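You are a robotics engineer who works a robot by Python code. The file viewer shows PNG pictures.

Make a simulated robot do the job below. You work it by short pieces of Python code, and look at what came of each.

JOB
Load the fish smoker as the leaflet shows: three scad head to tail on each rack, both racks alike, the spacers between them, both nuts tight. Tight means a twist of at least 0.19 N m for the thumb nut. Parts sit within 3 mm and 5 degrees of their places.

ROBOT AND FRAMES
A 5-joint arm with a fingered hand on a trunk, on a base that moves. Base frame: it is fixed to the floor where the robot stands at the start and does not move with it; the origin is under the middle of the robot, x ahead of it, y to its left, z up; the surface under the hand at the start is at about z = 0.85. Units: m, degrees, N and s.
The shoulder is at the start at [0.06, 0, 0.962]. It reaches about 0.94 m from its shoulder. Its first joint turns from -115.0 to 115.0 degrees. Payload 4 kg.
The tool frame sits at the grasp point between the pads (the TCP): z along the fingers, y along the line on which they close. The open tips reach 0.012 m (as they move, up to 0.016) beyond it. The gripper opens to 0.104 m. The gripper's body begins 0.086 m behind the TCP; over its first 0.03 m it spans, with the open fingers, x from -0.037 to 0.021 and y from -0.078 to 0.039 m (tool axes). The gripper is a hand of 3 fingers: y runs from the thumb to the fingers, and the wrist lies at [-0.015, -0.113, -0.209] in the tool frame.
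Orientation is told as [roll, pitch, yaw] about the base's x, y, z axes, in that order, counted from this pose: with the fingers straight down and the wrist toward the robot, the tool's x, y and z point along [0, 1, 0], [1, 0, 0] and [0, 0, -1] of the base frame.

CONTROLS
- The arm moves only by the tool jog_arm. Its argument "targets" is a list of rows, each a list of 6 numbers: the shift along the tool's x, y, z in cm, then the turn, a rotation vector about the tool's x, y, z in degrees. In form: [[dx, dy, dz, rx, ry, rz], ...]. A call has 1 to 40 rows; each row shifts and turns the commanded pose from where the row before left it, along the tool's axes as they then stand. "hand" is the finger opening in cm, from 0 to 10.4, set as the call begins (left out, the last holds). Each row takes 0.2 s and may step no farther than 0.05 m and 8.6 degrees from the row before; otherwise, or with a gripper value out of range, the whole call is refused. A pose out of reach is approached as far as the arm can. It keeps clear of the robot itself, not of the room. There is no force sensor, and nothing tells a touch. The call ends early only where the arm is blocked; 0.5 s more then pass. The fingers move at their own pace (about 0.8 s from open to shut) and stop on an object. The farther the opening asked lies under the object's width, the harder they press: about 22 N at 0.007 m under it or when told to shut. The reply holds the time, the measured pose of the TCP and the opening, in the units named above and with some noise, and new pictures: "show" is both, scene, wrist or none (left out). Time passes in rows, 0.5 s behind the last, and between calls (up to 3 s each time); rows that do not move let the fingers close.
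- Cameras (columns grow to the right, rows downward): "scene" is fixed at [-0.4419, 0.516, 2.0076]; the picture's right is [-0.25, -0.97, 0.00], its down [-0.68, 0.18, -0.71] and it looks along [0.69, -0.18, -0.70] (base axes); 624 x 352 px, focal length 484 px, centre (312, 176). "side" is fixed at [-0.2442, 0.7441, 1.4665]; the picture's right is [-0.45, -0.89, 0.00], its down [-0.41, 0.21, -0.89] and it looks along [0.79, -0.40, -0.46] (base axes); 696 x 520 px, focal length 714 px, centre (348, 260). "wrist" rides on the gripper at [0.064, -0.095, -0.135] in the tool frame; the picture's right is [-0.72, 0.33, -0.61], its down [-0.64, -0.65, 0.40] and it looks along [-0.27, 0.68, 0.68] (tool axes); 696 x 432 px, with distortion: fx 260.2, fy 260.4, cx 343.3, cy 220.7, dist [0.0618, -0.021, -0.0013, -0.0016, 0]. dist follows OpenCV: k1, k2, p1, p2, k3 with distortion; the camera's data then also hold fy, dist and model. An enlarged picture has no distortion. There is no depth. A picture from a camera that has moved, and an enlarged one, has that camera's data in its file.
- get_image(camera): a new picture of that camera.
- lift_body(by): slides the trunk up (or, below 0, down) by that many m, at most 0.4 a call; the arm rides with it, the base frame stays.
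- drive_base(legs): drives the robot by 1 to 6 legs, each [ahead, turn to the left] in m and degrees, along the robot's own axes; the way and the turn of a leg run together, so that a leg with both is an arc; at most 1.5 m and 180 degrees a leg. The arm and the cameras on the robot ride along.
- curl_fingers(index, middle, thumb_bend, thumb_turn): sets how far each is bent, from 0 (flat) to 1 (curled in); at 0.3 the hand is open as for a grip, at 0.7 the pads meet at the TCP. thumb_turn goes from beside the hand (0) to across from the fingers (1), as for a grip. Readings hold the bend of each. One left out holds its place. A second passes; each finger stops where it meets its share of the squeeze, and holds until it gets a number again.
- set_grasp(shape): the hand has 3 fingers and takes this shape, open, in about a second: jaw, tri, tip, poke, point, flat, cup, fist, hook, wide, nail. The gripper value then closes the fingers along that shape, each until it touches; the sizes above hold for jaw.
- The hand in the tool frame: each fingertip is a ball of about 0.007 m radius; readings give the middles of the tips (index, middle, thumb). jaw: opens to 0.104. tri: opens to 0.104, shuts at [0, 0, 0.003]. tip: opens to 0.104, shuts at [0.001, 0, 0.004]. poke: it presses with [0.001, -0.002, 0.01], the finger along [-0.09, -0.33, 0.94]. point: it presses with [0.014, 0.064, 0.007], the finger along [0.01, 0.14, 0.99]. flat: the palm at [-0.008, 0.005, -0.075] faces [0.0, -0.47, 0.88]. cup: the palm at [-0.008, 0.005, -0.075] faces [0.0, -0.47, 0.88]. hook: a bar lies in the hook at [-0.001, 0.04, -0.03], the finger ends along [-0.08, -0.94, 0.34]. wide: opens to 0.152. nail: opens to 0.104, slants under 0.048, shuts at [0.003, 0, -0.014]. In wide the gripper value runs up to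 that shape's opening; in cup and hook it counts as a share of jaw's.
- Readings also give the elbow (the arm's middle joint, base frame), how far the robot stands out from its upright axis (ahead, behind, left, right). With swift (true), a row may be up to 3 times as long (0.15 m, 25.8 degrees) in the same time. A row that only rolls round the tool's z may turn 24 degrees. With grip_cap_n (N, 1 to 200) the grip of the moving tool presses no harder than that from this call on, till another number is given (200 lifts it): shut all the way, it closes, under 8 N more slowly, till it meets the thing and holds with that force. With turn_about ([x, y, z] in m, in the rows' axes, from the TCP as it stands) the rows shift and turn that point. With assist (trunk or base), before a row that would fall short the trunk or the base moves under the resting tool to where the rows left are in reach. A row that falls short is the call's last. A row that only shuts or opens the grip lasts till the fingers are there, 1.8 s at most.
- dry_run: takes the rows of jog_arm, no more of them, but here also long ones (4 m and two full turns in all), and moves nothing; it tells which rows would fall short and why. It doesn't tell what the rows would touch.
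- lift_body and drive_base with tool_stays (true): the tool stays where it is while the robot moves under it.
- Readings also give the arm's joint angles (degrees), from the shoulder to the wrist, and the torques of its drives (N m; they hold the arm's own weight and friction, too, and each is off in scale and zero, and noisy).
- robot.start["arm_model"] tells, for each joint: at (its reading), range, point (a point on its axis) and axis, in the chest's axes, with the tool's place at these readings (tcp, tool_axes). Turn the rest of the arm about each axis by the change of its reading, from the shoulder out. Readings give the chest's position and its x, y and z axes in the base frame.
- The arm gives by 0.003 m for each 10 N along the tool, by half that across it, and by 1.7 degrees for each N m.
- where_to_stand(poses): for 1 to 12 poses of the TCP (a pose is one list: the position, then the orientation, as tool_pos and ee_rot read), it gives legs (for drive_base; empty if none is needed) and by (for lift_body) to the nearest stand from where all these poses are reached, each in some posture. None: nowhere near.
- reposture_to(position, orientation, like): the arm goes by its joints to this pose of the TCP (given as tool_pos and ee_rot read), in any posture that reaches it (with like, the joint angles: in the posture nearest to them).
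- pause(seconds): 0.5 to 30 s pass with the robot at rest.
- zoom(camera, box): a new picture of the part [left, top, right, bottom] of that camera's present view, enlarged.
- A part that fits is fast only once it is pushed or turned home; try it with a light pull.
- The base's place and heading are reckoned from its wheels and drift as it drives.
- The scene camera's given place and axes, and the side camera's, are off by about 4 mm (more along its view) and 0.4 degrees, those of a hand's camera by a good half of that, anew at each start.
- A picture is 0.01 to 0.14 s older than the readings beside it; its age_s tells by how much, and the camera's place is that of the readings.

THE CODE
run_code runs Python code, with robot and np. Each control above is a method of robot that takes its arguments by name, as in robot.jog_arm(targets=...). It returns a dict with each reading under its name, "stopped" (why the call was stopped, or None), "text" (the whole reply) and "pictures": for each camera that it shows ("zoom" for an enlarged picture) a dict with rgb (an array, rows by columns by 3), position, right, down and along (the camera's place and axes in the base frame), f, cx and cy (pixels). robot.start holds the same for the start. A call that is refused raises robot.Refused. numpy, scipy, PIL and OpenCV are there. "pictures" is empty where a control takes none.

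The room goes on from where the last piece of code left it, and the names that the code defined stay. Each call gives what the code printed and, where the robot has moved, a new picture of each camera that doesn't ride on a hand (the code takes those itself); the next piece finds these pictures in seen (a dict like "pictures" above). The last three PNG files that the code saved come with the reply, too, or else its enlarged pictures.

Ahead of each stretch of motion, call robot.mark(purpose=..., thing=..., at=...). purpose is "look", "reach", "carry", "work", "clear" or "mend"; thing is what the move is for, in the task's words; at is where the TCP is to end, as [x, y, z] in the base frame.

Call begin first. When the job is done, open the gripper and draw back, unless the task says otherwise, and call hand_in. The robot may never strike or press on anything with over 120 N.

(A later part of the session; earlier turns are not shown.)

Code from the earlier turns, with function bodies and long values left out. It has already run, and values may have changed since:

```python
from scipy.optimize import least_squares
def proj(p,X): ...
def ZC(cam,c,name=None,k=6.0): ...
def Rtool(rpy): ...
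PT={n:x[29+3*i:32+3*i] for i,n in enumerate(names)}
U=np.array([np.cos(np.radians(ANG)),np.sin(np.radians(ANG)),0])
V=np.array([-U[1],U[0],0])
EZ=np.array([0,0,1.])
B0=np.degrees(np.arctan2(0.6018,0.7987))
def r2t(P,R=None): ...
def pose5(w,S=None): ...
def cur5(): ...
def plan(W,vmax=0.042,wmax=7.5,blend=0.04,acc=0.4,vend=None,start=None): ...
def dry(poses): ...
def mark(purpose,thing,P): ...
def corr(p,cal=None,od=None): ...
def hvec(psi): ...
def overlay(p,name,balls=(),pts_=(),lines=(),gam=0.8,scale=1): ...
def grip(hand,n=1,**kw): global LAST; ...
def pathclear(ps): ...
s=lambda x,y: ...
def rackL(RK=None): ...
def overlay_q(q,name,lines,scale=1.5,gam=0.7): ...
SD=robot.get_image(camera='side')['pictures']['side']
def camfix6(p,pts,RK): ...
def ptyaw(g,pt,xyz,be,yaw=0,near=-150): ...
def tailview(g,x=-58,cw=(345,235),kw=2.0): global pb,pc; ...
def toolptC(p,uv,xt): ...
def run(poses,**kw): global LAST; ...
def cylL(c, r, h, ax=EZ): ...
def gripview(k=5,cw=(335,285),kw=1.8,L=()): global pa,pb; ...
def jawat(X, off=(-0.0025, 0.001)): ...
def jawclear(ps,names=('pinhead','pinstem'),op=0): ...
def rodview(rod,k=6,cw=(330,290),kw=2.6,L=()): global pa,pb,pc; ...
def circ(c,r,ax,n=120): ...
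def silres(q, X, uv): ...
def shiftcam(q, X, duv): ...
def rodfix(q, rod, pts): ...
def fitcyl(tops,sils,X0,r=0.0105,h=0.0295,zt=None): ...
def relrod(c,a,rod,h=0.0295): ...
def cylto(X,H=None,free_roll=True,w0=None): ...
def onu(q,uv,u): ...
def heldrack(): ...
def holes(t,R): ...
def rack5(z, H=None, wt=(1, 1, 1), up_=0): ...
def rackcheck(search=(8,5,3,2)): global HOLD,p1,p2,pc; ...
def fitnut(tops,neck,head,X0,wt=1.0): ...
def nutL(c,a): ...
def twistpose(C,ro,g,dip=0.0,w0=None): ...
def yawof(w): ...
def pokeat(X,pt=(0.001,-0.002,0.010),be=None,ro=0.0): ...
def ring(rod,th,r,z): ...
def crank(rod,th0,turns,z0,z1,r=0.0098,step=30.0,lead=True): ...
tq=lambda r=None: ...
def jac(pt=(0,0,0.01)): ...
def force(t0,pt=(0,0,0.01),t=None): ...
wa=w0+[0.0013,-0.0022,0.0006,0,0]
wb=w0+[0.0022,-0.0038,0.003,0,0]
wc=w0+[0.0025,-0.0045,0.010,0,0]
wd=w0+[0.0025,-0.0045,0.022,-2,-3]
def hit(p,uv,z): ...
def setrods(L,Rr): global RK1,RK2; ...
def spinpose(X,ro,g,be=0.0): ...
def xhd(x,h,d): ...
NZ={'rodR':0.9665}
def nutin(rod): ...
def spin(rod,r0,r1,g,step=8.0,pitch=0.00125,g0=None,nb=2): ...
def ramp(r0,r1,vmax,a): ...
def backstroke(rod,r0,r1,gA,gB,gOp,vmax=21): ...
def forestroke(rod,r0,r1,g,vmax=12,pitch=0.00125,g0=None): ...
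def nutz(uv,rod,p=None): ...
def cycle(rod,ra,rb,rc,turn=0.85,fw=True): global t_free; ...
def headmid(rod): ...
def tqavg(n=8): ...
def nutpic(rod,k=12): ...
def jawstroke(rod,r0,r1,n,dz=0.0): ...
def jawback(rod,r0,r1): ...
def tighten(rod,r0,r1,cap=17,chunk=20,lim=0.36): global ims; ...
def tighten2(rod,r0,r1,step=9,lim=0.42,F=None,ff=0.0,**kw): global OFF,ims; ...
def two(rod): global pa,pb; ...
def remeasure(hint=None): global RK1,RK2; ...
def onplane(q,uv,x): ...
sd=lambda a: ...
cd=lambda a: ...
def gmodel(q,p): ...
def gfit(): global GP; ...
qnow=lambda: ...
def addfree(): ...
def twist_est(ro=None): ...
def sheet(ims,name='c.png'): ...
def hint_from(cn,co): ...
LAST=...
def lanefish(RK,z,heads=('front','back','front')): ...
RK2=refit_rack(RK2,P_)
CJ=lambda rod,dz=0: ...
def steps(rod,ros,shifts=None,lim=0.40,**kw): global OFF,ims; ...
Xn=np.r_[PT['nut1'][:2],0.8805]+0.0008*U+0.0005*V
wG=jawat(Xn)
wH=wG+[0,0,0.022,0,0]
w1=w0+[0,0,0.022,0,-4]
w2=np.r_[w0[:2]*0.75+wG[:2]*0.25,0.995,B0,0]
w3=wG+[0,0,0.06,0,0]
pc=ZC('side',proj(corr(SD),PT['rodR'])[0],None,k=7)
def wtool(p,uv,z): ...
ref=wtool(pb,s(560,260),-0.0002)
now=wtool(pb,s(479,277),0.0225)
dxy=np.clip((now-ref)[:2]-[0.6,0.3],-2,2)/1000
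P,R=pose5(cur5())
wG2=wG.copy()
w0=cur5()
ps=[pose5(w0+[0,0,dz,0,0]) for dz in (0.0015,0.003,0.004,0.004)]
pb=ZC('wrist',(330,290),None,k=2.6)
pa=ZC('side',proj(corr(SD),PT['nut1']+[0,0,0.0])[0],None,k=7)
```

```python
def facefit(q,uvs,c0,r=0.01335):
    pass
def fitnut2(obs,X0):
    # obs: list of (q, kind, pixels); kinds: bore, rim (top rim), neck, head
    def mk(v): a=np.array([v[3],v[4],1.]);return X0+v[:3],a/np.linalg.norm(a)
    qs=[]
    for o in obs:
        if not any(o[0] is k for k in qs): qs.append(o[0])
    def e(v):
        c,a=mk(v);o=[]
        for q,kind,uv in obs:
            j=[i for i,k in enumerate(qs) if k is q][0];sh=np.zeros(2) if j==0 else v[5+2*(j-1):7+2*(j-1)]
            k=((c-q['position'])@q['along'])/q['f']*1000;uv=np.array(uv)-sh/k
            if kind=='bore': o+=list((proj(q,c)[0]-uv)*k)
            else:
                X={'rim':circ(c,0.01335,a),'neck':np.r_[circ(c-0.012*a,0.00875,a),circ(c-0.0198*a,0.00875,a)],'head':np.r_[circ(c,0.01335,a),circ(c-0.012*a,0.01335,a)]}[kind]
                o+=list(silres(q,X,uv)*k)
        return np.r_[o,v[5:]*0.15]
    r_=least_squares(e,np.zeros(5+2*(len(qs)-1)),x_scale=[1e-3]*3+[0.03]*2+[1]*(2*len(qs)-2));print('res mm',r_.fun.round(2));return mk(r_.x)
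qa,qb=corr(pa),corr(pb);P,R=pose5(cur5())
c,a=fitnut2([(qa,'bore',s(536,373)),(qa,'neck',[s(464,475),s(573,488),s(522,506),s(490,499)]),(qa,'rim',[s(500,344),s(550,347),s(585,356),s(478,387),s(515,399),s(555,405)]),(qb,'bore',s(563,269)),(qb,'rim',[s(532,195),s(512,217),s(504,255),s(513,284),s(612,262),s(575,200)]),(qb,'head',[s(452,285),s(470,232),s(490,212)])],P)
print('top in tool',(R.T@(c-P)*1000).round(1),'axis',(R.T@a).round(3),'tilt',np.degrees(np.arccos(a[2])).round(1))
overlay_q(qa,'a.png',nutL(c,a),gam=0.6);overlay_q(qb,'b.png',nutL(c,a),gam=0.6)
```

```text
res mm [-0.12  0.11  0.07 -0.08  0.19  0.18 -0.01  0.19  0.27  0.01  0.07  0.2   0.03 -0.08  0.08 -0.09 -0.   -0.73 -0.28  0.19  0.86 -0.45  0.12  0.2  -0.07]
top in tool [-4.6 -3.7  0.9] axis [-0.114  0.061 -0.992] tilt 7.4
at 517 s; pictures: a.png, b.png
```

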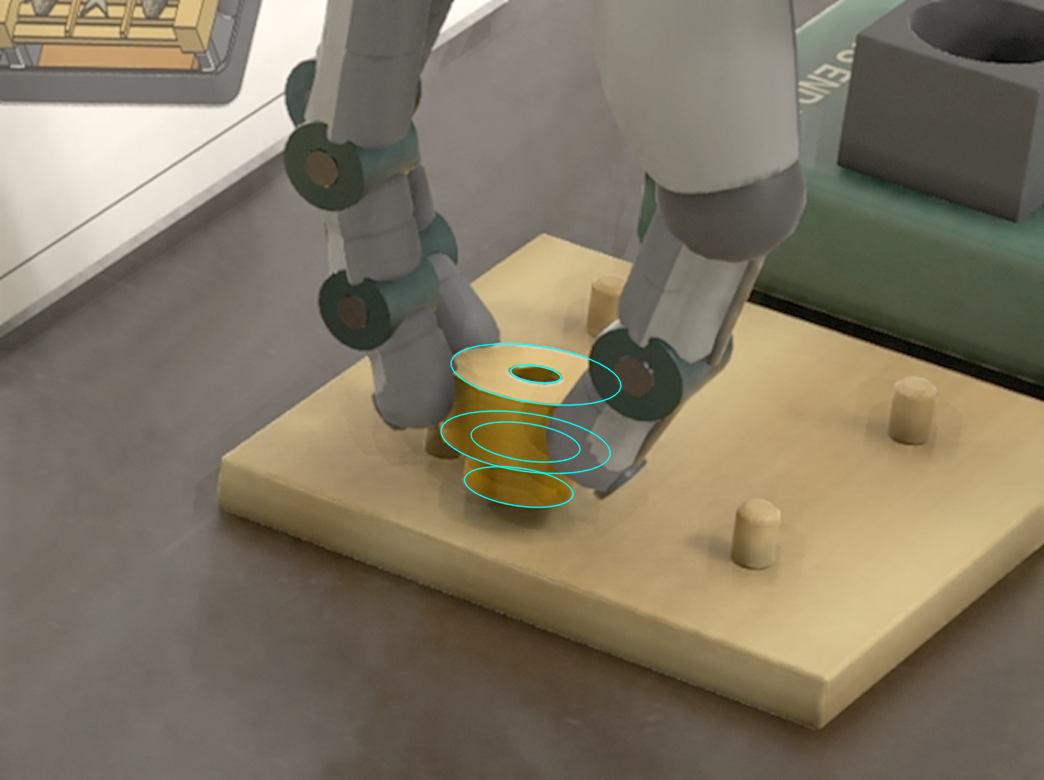

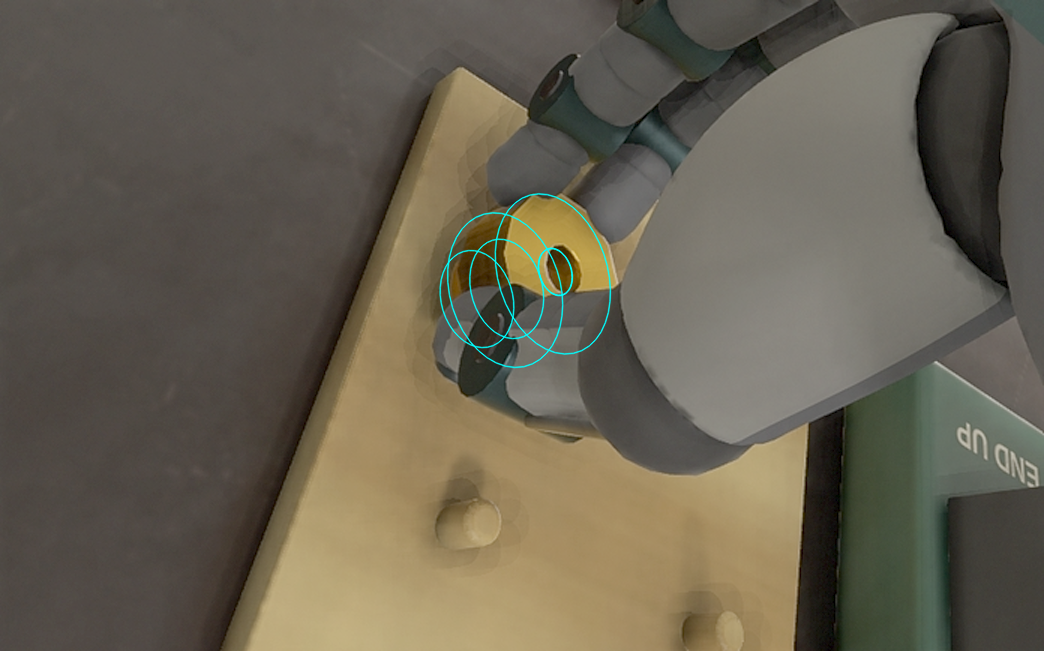

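```python
P,R=pose5(cur5());w0=cur5()
bot=c-0.02*a;print('bottom z',bot[2],R.T@(bot-P))
dl=R[:,:2]@np.array([-0.003,-0.015])
wa=w0+np.r_[dl*0.5,0.001,0,0];wb=w0+np.r_[dl,0.0,0,0];wc=w0+np.r_[dl,-0.0034,0,0]
ps=[pose5(w) for w in (wa,wb,(wb+wc)/2,wc)]
mark('mend','thumb nut',wc)
run(ps);twist_est()
wd=wc+np.r_[R[:,:2]@np.array([0.0005,-0.0015]),-0.0025,0,0]
run([pose5(wc),pose5(wc),pose5(wd)],hand=3.2);twist_est()
pb=ZC('wrist',(330,290),None,k=2.6);overlay(pb,'b.png',scale=1.5,gam=0.65)
pa=ZC('side',proj(corr(SD),PT['nut1']+np.r_[dl,0])[0],None,k=7);overlay(pa,'a.png',scale=1.5,gam=0.65)
```

```text
bottom z 0.8638122511716672 [-0.0023 -0.0049  0.0207]
Traceback (most recent call last):
  File "code301", line 4, in <module>
    wa=w0+np.r_[dl*0.5,0.001,0,0];wb=w0+np.r_[dl,0.0,0,0];wc=w0+np.r_[dl,-0.0034,0,0]
       ~~^~~~~~~~~~~~~~~~~~~~~~~~
ValueError: operands could not be broadcast together with shapes (5,) (6,)
at 517 s; pictures: none, as the robot has not moved
```

```python
dl=dl[:2]
wa=w0+np.r_[dl*0.5,0.001,0,0];wb=w0+np.r_[dl,0.0,0,0];wc=w0+np.r_[dl,-0.0036,0,0]
ps=[pose5(w) for w in (wa,wb,(wb+wc)/2,wc)]
mark('mend','thumb nut',wc)
run(ps);twist_est()
wd=wc+np.r_[(R[:,:2]@np.array([0.0005,-0.001]))[:2],-0.0022,0,0]
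run([pose5(wc),pose5(wc),pose5(wd)],hand=3.2);twist_est()
pb=ZC('wrist',(330,290),None,k=2.6);overlay(pb,'b.png',scale=1.5,gam=0.65)
pa=ZC('side',proj(corr(SD),PT['nut1']+np.r_[dl,0])[0],None,k=7);overlay(pa,'a.png',scale=1.5,gam=0.65)
```

```text
t 518.3 stopped None | true [ 0.555  -0.0323  0.8798] uv [ 0.5018 -0.2392] rpy [-0.1  0.1 11.8] | err mm [ 0.3  0.3 -1.1] deg [-0.1  0.1  0.1]
   w 0.0189 bend [0.64, 0.61, 0.63, 1.0] tips [[0.0051, 0.0143, 0.0041], [-0.0117, 0.02, 0.0029], [0.001, -0.0153, 0.0033]] q [100.9  41.6 127.2 -25.7  -0.2] tq [  0.96 -14.16  -2.27  -0.41   0.1 ] trunk [-0.714, 0.276]
  roll -0 F x,y,z [1.7 0.1 0.8] roll resid 0.061 -> twist 0.076
t 519.8 stopped None | true [ 0.5532 -0.0328  0.8787] uv [ 0.5    -0.2389] rpy [-0.1  0.1 11.8] | err mm [-0.4 -0.4 -0. ] deg [-0.1  0.1  0. ]
   w 0.0331 bend [0.58, 0.58, 0.57, 1.0] tips [[0.0062, 0.0228, 0.0033], [-0.0104, 0.0227, 0.0043], [0.0009, -0.0233, 0.0028]] q [100.9  41.9 127.2 -26.   -0.2] tq [  0.24 -14.16  -2.22  -0.65   0.11] trunk [-0.714, 0.276]
  roll -0 F x,y,z [ 0.1 -0.5  0.7] roll resid 0.002 -> twist 0.003
at 520 s; pictures: scene, side, b.png, a.png
```

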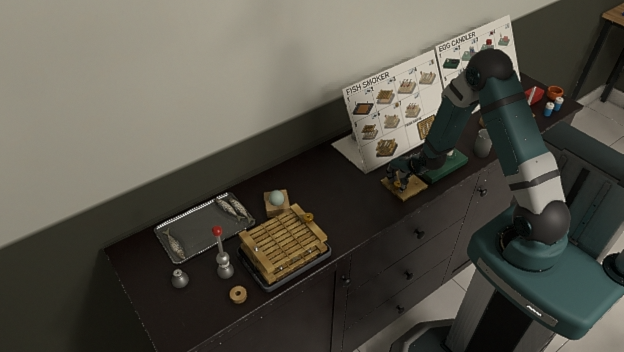

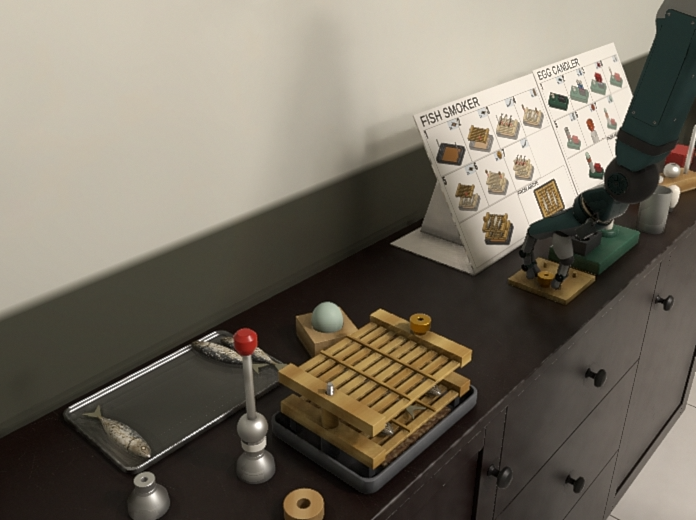

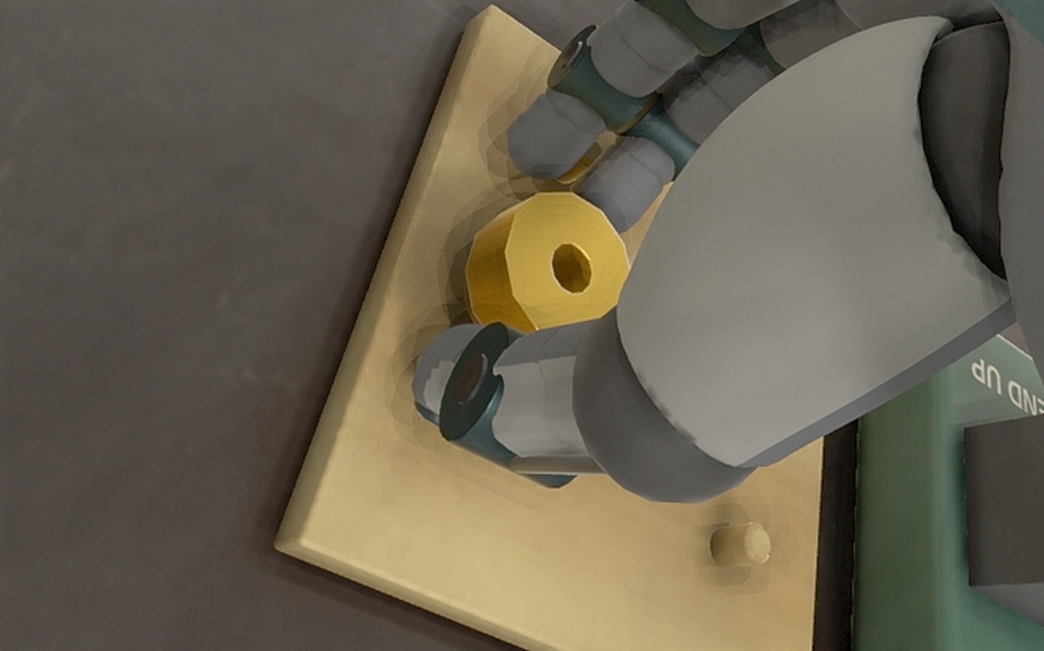

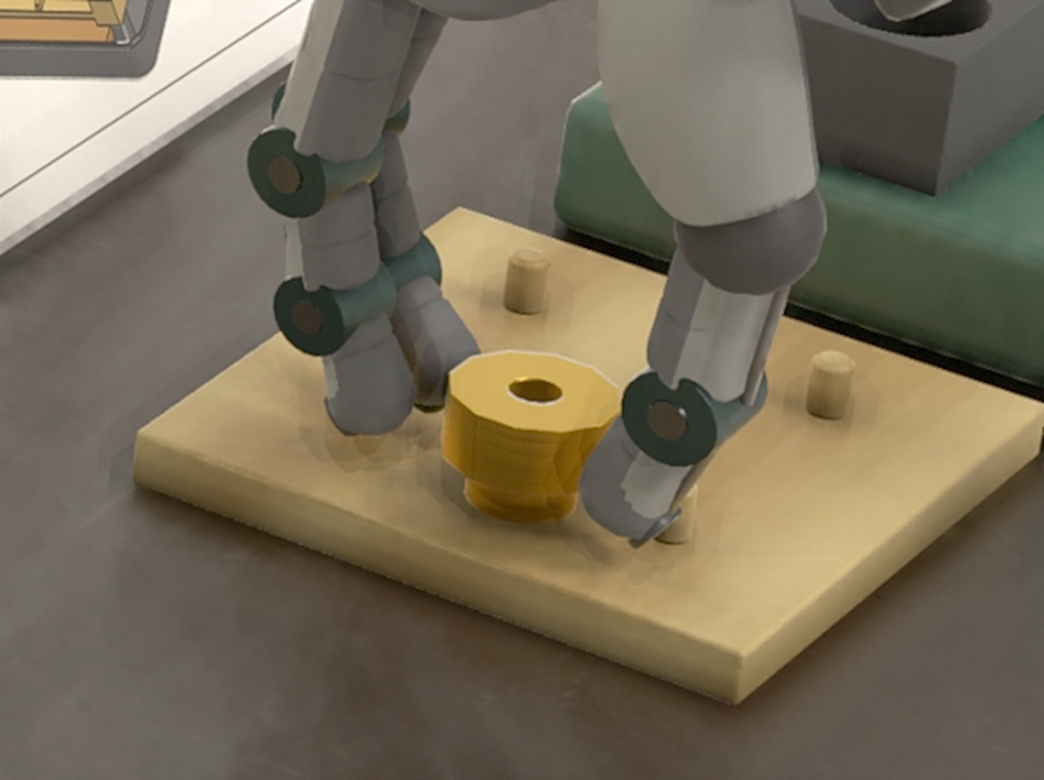

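```python
now=wtool(pb,s(571.5,268),-0.0012);print(ref,now)
dxy=np.clip((now-ref)[:2]-[0.8,0.0],-2.5,2.5)/1000;print(dxy)
P,R=pose5(cur5());w=cur5();w[:3]+=R[:,:2]@dxy;w[2]-=0.0005
mark('reach','thumb nut',w)
run([pose5(w)]);grip(0,grip_cap_n=12);twist_est()
pb=ZC('wrist',(330,290),None,k=2.6);overlay(pb,'b.png',scale=1.5,gam=0.65)
pa=ZC('side',proj(corr(SD),PT['nut1']+np.r_[dl,0])[0],None,k=7);overlay(pa,'a.png',scale=1.5,gam=0.65)
```

```text
[-4.9642  1.3132 -0.2   ] [-4.7593 -1.0241 -1.2   ]
[-0.0006 -0.0023]
t 520.4 stopped None | true [ 0.5518 -0.0342  0.8779] uv [ 0.4982 -0.2398] rpy [-0.2  0.  11.9] | err mm [ 0.3 -0.9 -0.3] deg [-0.2 -0.   0.2]
   w 0.0331 bend [0.58, 0.58, 0.57, 1.0] tips [[0.0062, 0.0228, 0.0033], [-0.0104, 0.0227, 0.0043], [0.0009, -0.0233, 0.0028]] q [101.   41.9 127.6 -26.3  -0.3] tq [ -0.43 -13.63  -2.09  -0.51   0.13] trunk [-0.714, 0.276]
t 521.5 stopped None | true [ 0.5516 -0.0341  0.8777] uv [ 0.498  -0.2396] rpy [-0.2  0.1 11.9] | err mm [ 0.1 -0.8 -0.5] deg [-0.2  0.1  0.2]
   w 0.0209 bend [0.65, 0.62, 0.61, 1.0] tips [[0.0067, 0.0143, 0.0034], [-0.0109, 0.0172, 0.0032], [-0.0006, -0.0194, 0.0031]] q [101.   41.9 127.6 -26.3  -0.3] tq [  0.34 -14.02  -2.26  -0.7    0.1 ] trunk [-0.714, 0.276]
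  roll -0 F x,y,z [ 0.3 -0.8  1.1] roll resid -0.001 -> twist -0.001
at 522 s; pictures: scene, side, b.png, a.png
```

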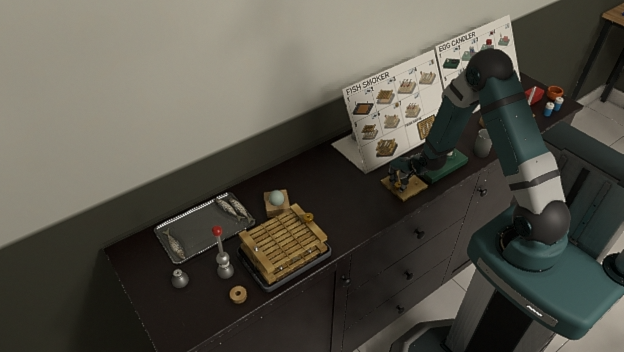

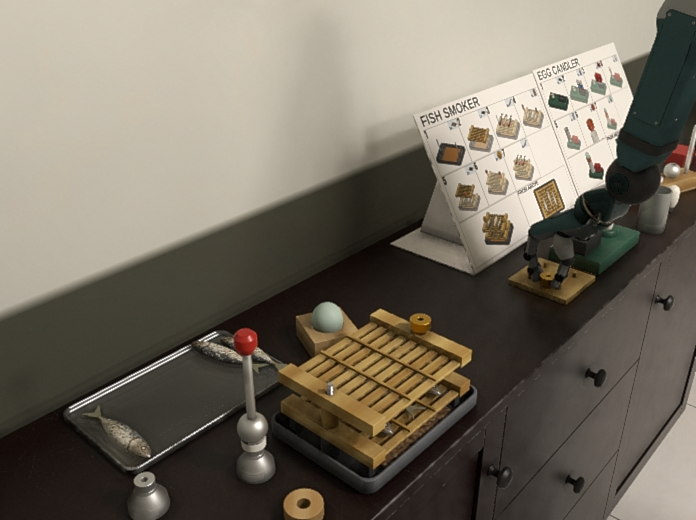

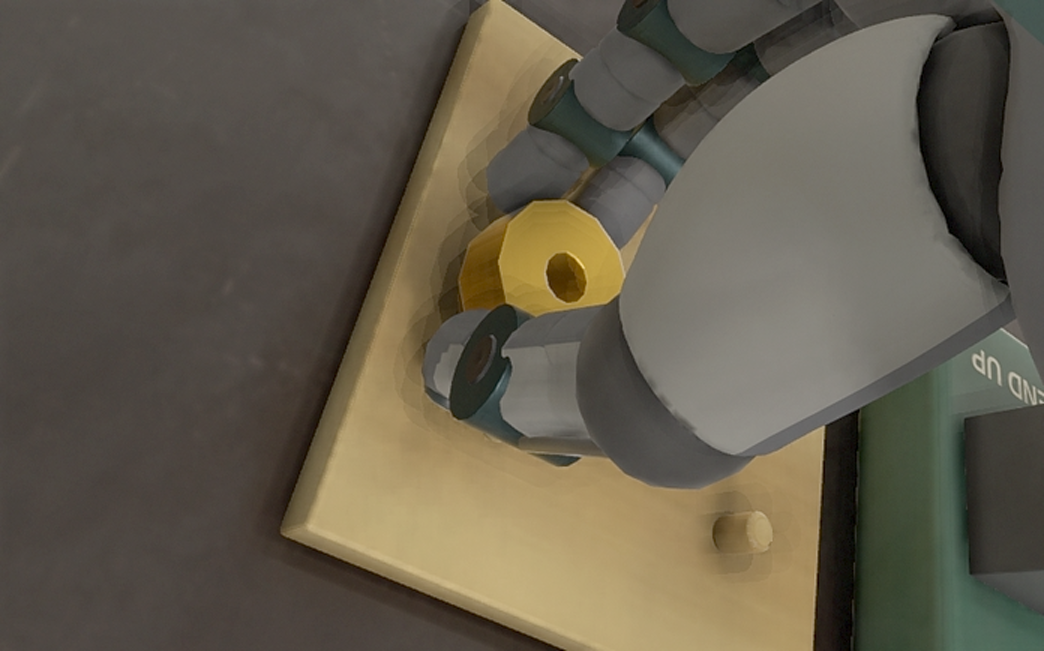

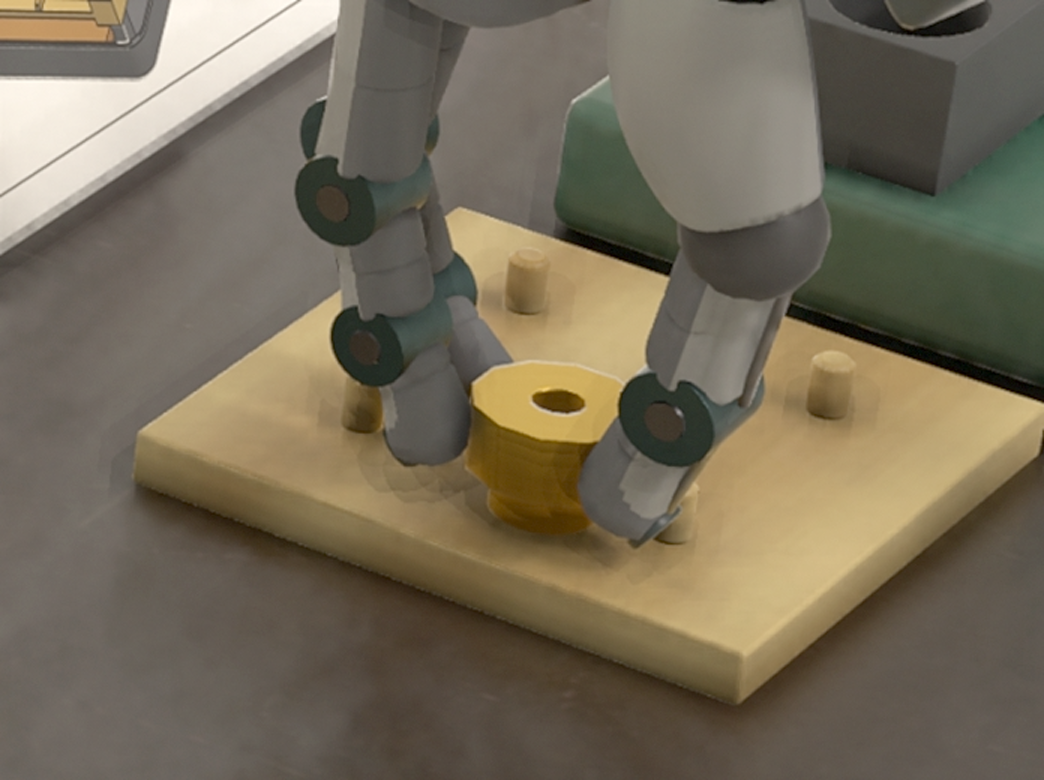

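```python
now=wtool(pb,s(566,278),-0.0014);top=(now-ref+[-3.2,-0.5,-0.2])/1000;print(top)
HS=(top+[0,0,0.020],np.array([0,0,-1.]))
w0=cur5();wE=cylto(PT['rodL']+[0,0,0.006],w0=np.r_[PT['rodL']+[0,0,0.025],B0,0]);print(wE)
w1=w0+[0,0,0.04,0,0];w2=np.r_[w0[:2]*0.6+wE[:2]*0.4,1.005,B0,0];w3=np.r_[wE[:2]-0.012*hvec(70)[:2],1.005,B0,0]
ps=plan([w1,w2,w3,wE+[0,0,0.008,0,0],wE],blend=0.03,vmax=0.04,acc=0.3);print(len(ps));pathclear(ps);jawclear(ps)
print([round(1000*(P[2]-0.0186-0.9616)) for P,R in ps])
mark('carry','thumb nut',wE)
if dry(ps): run(ps)
rodview('rodL')
```

```text
[-0.0043 -0.0046 -0.0014]
[ 0.3595  0.4655  0.9795 36.9971 -0.    ]
18
clearance (0.039, 'palm', 'pinhead', 'D', 0.55, 'q6', 15) max D 0.55 q6 -19 15
knuckles 0.0228
[-94, -74, -53, -37, -22, -7, 8, 21, 25, 25, 25, 25, 25, 25, 25, 22, 7, -1]
18 rows: every row is in reach
t 525.5 stopped None | true [0.3587 0.4647 0.9772] uv [0.5074 0.2951] rpy [-0.1  0.2 65.4] | err mm [-0.7 -0.9 -2.3] deg [-0.2 -0.   0.1]
   w 0.0186 bend [0.66, 0.62, 0.62, 1.0] tips [[0.0062, 0.013, 0.0038], [-0.0105, 0.018, 0.0041], [0.0018, -0.0179, 0.003]] q [47.3 46.3 88.3  8.6 -0.1] tq [  0.26 -19.53  -5.73  -0.66   0.1 ] trunk [-0.714, 0.276]
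at 526 s; pictures: scene, side, a.png, b.png, c.png
```

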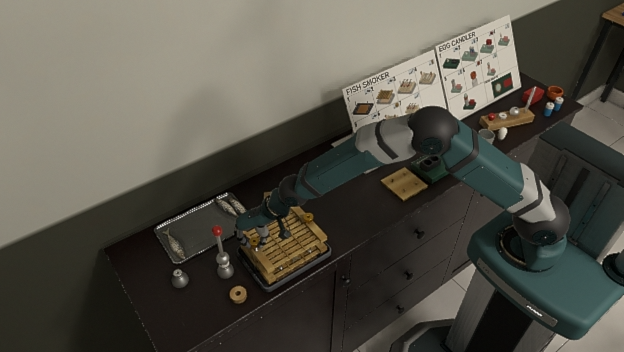

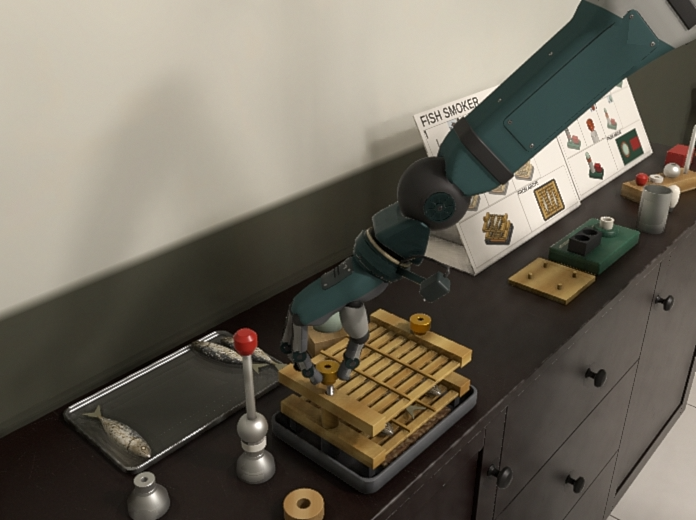

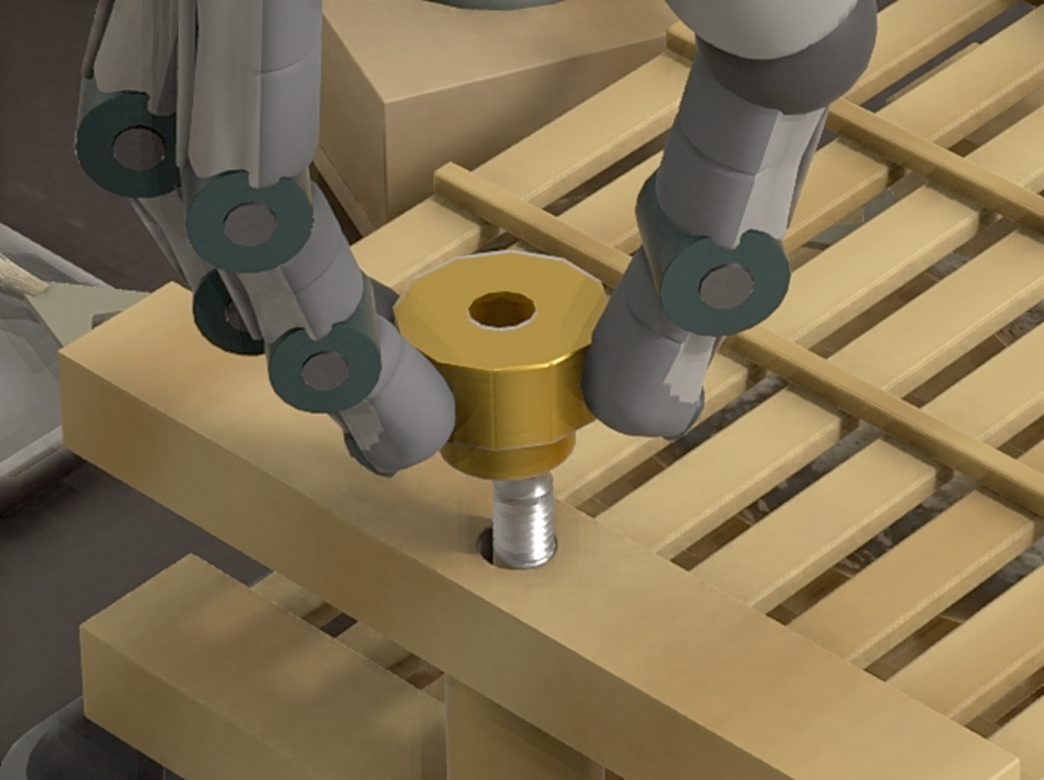

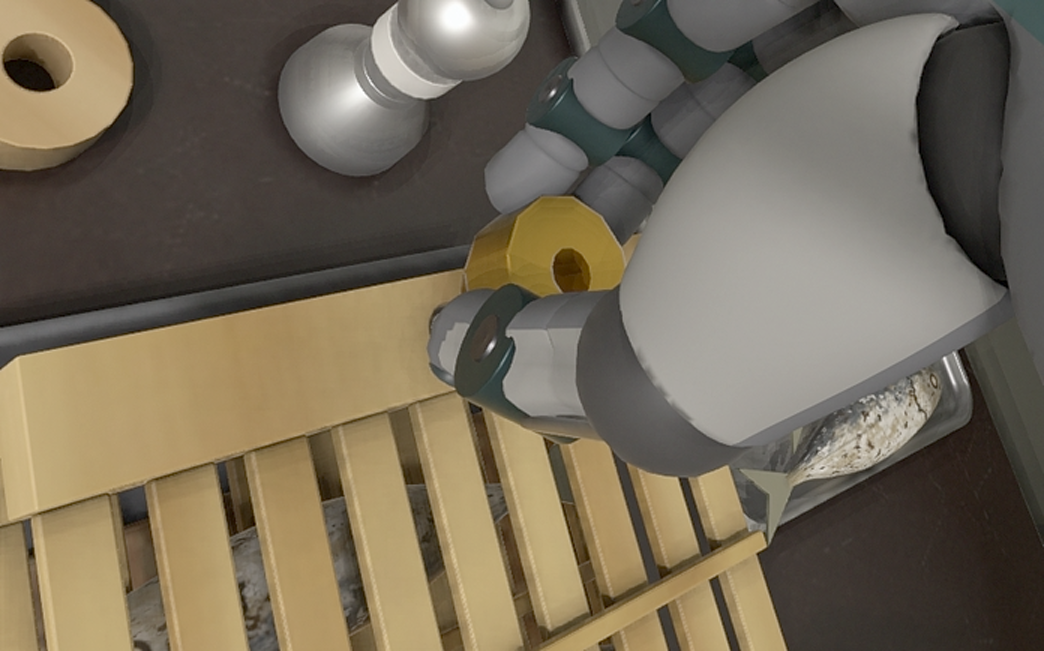

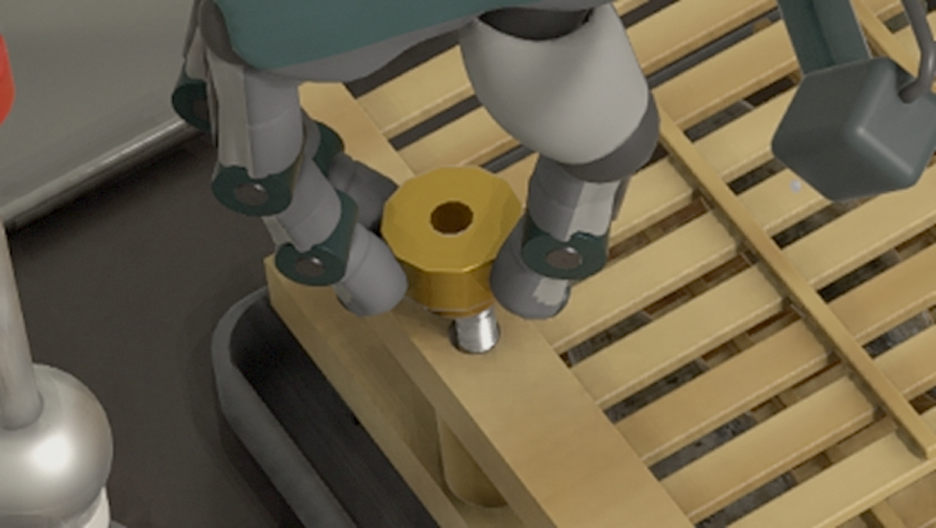

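```python
qa=rodfix(corr(pa),'rodL',[(0.9413,s(524.5,552)),(0.951,s(523,491))])
qc=rodfix(corr(pc),'rodL',[(0.9413,s(477,339))])
qb=corr(pb);P,R=pose5(cur5())
def fitnut3(obs,X0,free=(),wt=0.15):
    def mk(v): a=np.array([v[3],v[4],1.]);return X0+v[:3],a/np.linalg.norm(a)
    def e(v):
        c,a=mk(v);o=[]
        for q,kind,uv in obs:
            j=[i for i,k in enumerate(free) if k is q];sh=v[5+2*j[0]:7+2*j[0]] if j else np.zeros(2)
            k=((c-q['position'])@q['along'])/q['f']*1000;uv=np.array(uv)-sh/k
            if kind=='bore': o+=list((proj(q,c)[0]-uv)*k)
            else:
                X={'rim':circ(c,0.01335,a),'neck':np.r_[circ(c-0.012*a,0.00875,a),circ(c-0.0198*a,0.00875,a)],'head':np.r_[circ(c,0.01335,a),circ(c-0.012*a,0.01335,a)]}[kind]
                o+=list(silres(q,X,uv)*k)
        return np.r_[o,v[5:]*wt]
    r_=least_squares(e,np.zeros(5+2*len(free)),x_scale=[1e-3]*3+[0.03]*2+[1]*(2*len(free)));print('res mm',r_.fun.round(2),r_.x[5:].round(1));return mk(r_.x)
obs=[(qa,'bore',s(502,310)),(qa,'neck',[s(441,448),s(576,445),s(508,478)]),(qa,'rim',[s(500,252),s(393,312),s(470,368),s(530,368),s(570,262),s(440,263)]),(qc,'bore',s(452,217)),(qc,'rim',[s(382,228),s(455,166),s(521,205),s(455,273)]),(qc,'neck',[s(456,318)]),(qb,'bore',s(571,270)),(qb,'rim',[s(510,245),s(548,197),s(618,245),s(512,275)]),(qb,'head',[s(467,265),s(488,222)])]
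c,a=fitnut3(obs,P,free=[qb],wt=0.2);relrod(c,a,'rodL',h=0.02);print(R.T@(c-P)*1000)
print('wrist says top in tool',wtool(pb,s(571,270),-0.0012)-ref+[-3.2,-0.5,-0.2])
overlay_q(qa,'a.png',nutL(c,a),gam=0.6);overlay_q(qb,'b.png',nutL(c,a)+rackL(RK2),gam=0.6);overlay_q(qc,'c.png',nutL(c,a),gam=0.6)
```

```text
across [ 0.04 -0.01] along [-0.28 -0.16]
  across [0.02] along [-0.28]
res mm [ 0.06  0.    0.06  0.14 -0.1  -0.06  0.61 -0.08  0.09  0.11  0.28 -0.22  0.22  0.18 -0.05  0.57  0.46  0.19  0.08  0.11 -0.05 -0.22 -0.14 -0.19 -0.03  0.25
 -0.3  -0.3 ] [-1.5 -1.5]
top [-0.39  2.27 24.33] bottom [0.26 1.8  4.34] tilt x,y deg [-1.9  1.3]
[-4.7069 -2.2994  0.2735]
wrist says top in tool [-1.3486 -2.0974 -1.2   ]
at 526 s; pictures: a.png, b.png, c.png
```

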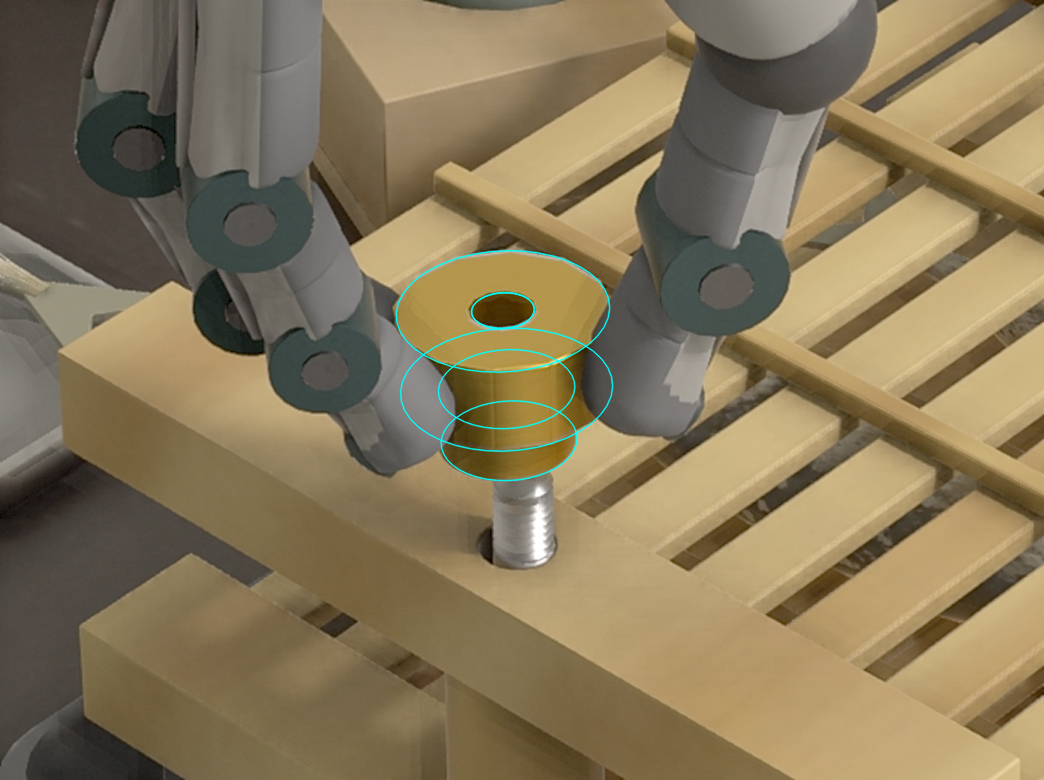

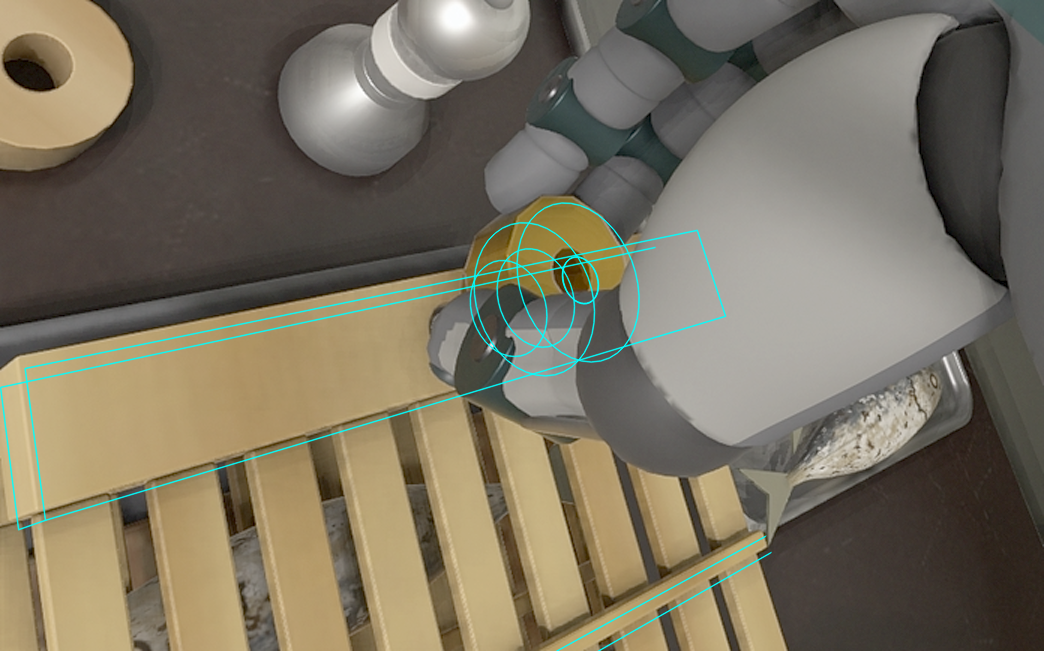

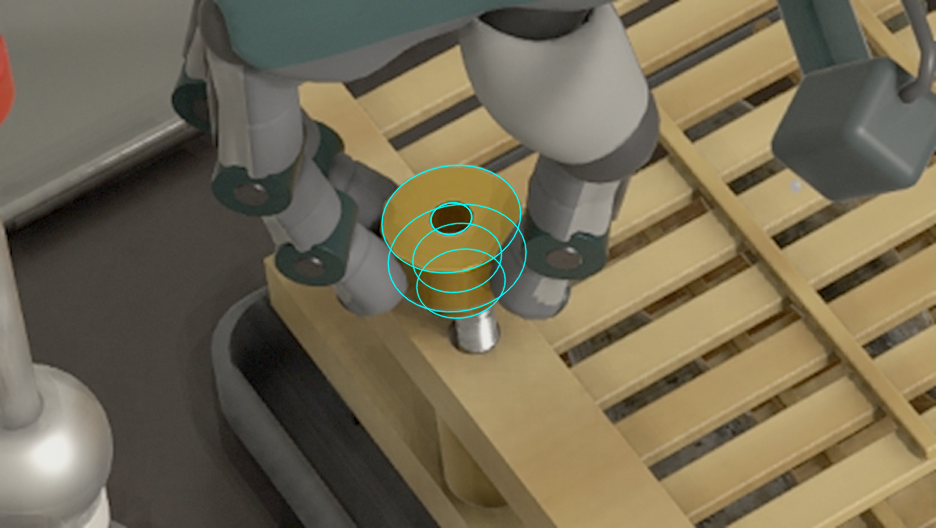

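```python
gfit()
HS=(R.T@(c-0.02*a-P),R.T@a)
w1=cylto(PT['rodL']+[0,0,0.0025]);w2=cylto(PT['rodL']+[0,0,-0.004],w0=w1);w3=cylto(PT['rodL']+[0,0,-0.0102],w0=w1);print(w1,w3)
T0,F0=twist_est()
ps=plan([w1,w2],vmax=0.003,blend=0.001);mark('carry','thumb nut',w3)
run(ps);T,F=twist_est()
if F[2]-F0[2]<3:
    run(plan([w3],vmax=0.0025));T,F=twist_est()
rodview('rodL')
```

```text
gravity fit [ 1.1  -0.02  0.    7.15  0.2  -0.03 15.6   0.43  0.12  0.07  0.05 -0.01] rms 1.18
[ 0.358   0.4635  0.9776 38.38   -3.0065] [ 0.358   0.4635  0.9649 38.38   -3.0065]
  roll -0 F x,y,z [ 0.1  0.2 -1. ] roll resid -0.004 -> twist -0.005
t 526.9 stopped None | true [0.3576 0.4624 0.9683] uv [0.5056 0.2934] rpy [-2.  -1.3 67.8] | err mm [-0.3 -1.1 -2.8] deg [-0.1 -0.1 -0.1]
   w 0.0186 bend [0.66, 0.62, 0.62, 1.0] tips [[0.0062, 0.013, 0.0038], [-0.0105, 0.018, 0.0041], [0.0018, -0.0179, 0.003]] q [47.1 46.6 90.   5.  -3. ] tq [  0.12 -19.15  -6.23  -0.72   0.08] trunk [-0.714, 0.276]
  roll -3 F x,y,z [-0.1 -0.4 -0.8] roll resid -0.040 -> twist -0.051
t 528.0 stopped None | true [0.3564 0.4632 0.9628] uv [0.5047 0.2947] rpy [-2.  -1.3 67.8] | err mm [-1.6 -0.3 -2.1] deg [-0.1 -0.1 -0.1]
   w 0.0188 bend [0.66, 0.62, 0.62, 1.0] tips [[0.0062, 0.013, 0.0038], [-0.0105, 0.018, 0.0041], [0.0018, -0.0179, 0.003]] q [47.2 47.1 90.   4.5 -3. ] tq [  0.06 -16.72  -5.14  -0.42   0.06] trunk [-0.714, 0.276]
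  roll -3 F x,y,z [-0.2 -1.1  3.1] roll resid -0.037 -> twist -0.047
at 528 s; pictures: scene, side, a.png, b.png, c.png
```

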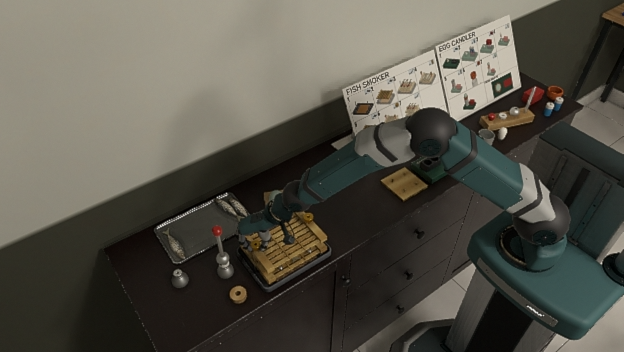

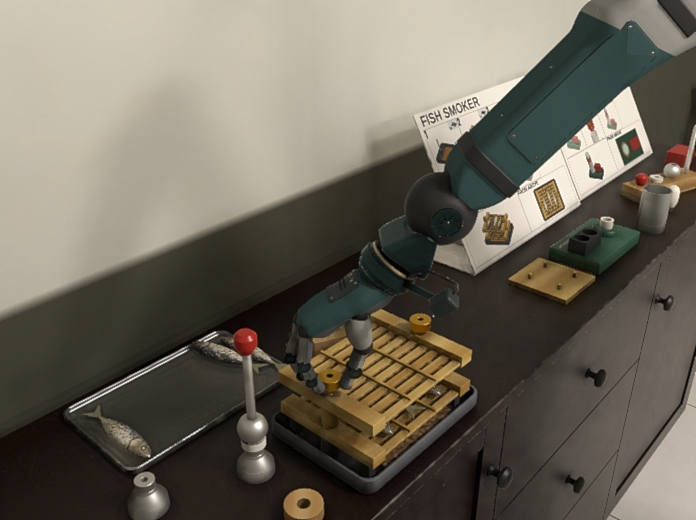

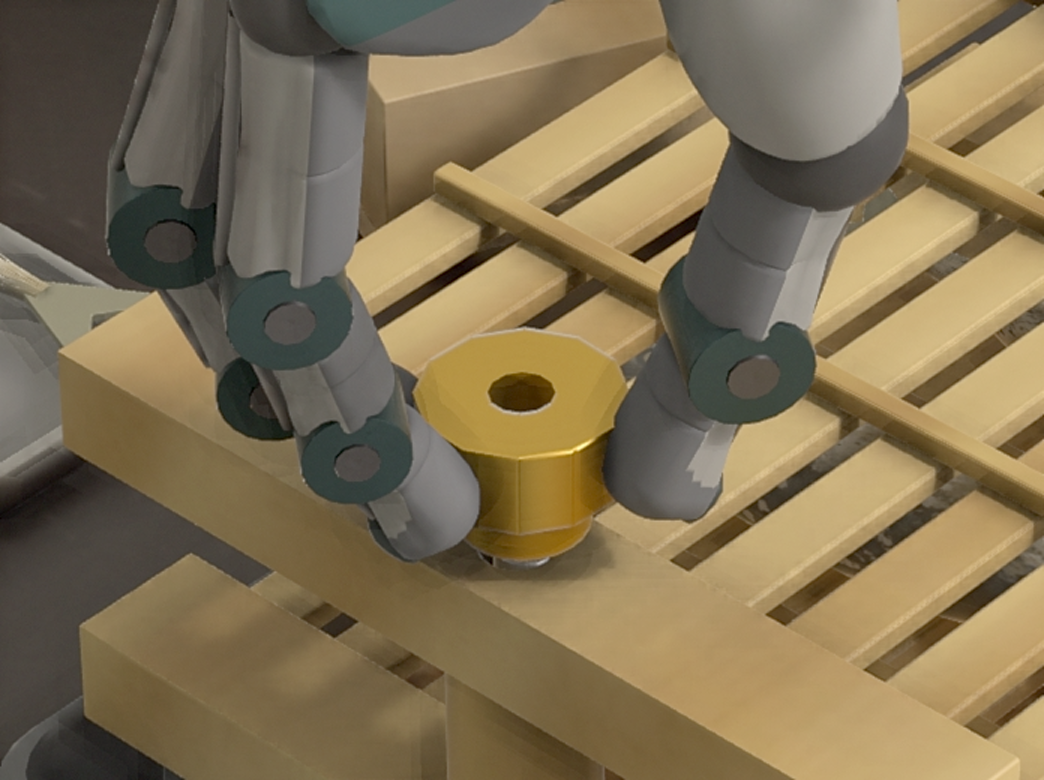

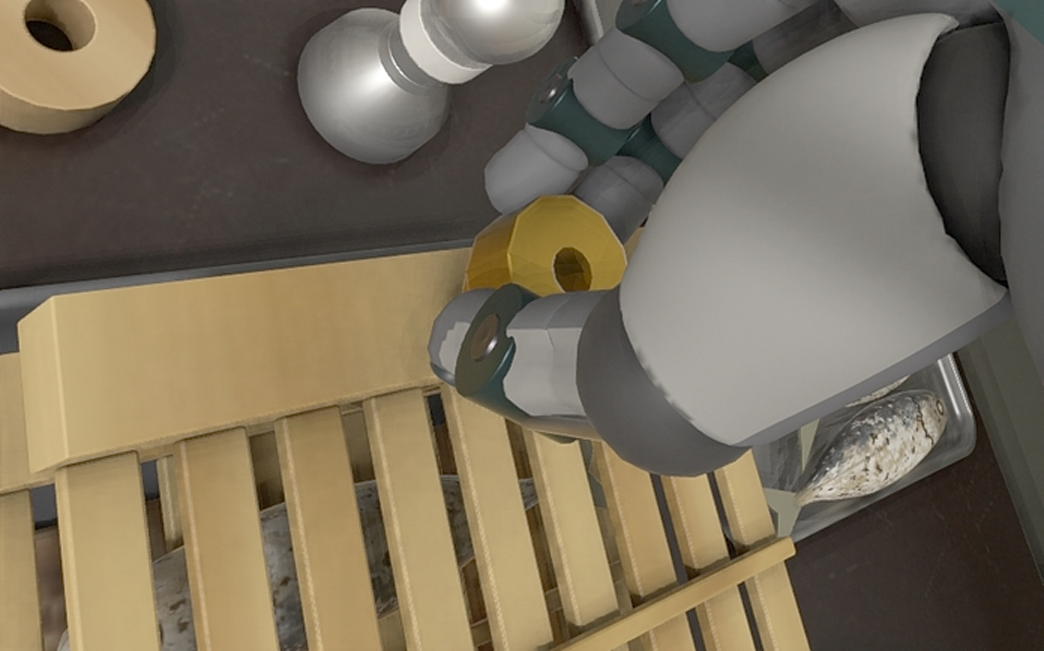

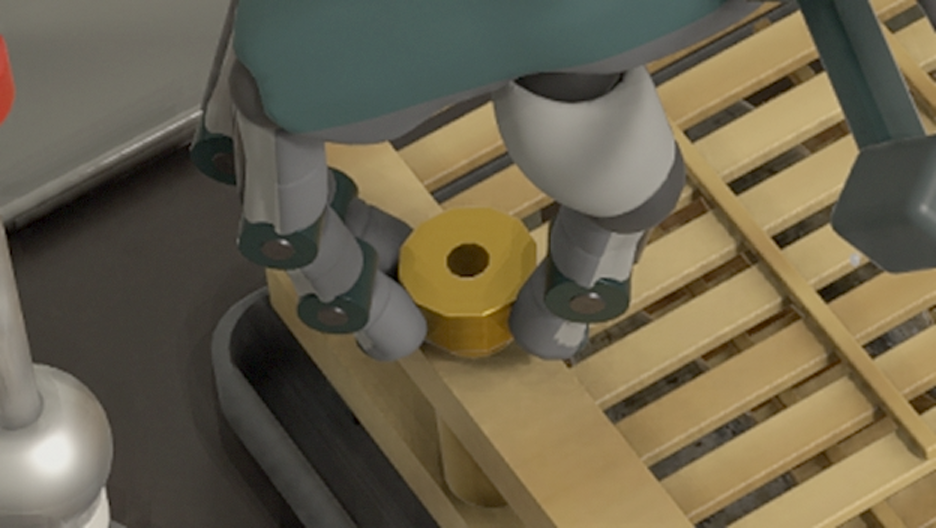

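```python
NZ['rodL']=nutz(s(521.5,393),'rodL')
P,R=pose5(cur5());C0=np.r_[PT['rodL'][:2],P[2]-0.003];g0=R.T@(C0-P);print(g0*1000)
gJ=np.array([-0.0012,-0.0012,0.003])
ws=[];w=cur5()
for i,ro in enumerate([-3,-3,2,8,14,20,25]):
    w=twistpose(C0-[0,0,0.0001*i],ro,g0+(gJ-g0)*min(1,(i+1)/2),w0=w);ws.append(w)
ps=[pose5(w) for w in ws];jawclear(ps)
mark('work','thumb nut',ws[-1])
if dry(ps): run(ps,hand=2.2);twist_est()
remeasure();rodview('rodL')
```

```text
nut top z 0.9664 gap 5.10 mm, col err 0.1 px
[-4.6148 -2.3657  3.0974]
knuckles 0.0239
7 rows: every row is in reach
t 529.9 stopped None | true [0.361  0.4615 0.963 ] uv [0.5084 0.2913] rpy [15.7 -0.1 44.2] | err mm [-1.1  0.8 -1.5] deg [ 0.1 -0.1  0.2]
   w 0.022 bend [0.63, 0.6, 0.61, 1.0] tips [[0.006, 0.0163, 0.004], [-0.0103, 0.019, 0.0036], [0.0008, -0.0188, 0.0034]] q [48.8 46.5 93.4  0.3 25. ] tq [  2.2  -17.57  -3.57   0.29  -0.08] trunk [-0.714, 0.276]
  roll 25 F x,y,z [ 4.7  3.4 -0.6] roll resid 0.010 -> twist 0.013
edges 258 median 0.51 t [0.3938 0.3793 0.9258] yaw,far-down,left-up [21.15  0.    0.  ]
  rodL moved mm [-0.18  0.26]  rodR moved mm [-0.02  0.32]
at 530 s; pictures: scene, side, a.png, b.png, c.png
```

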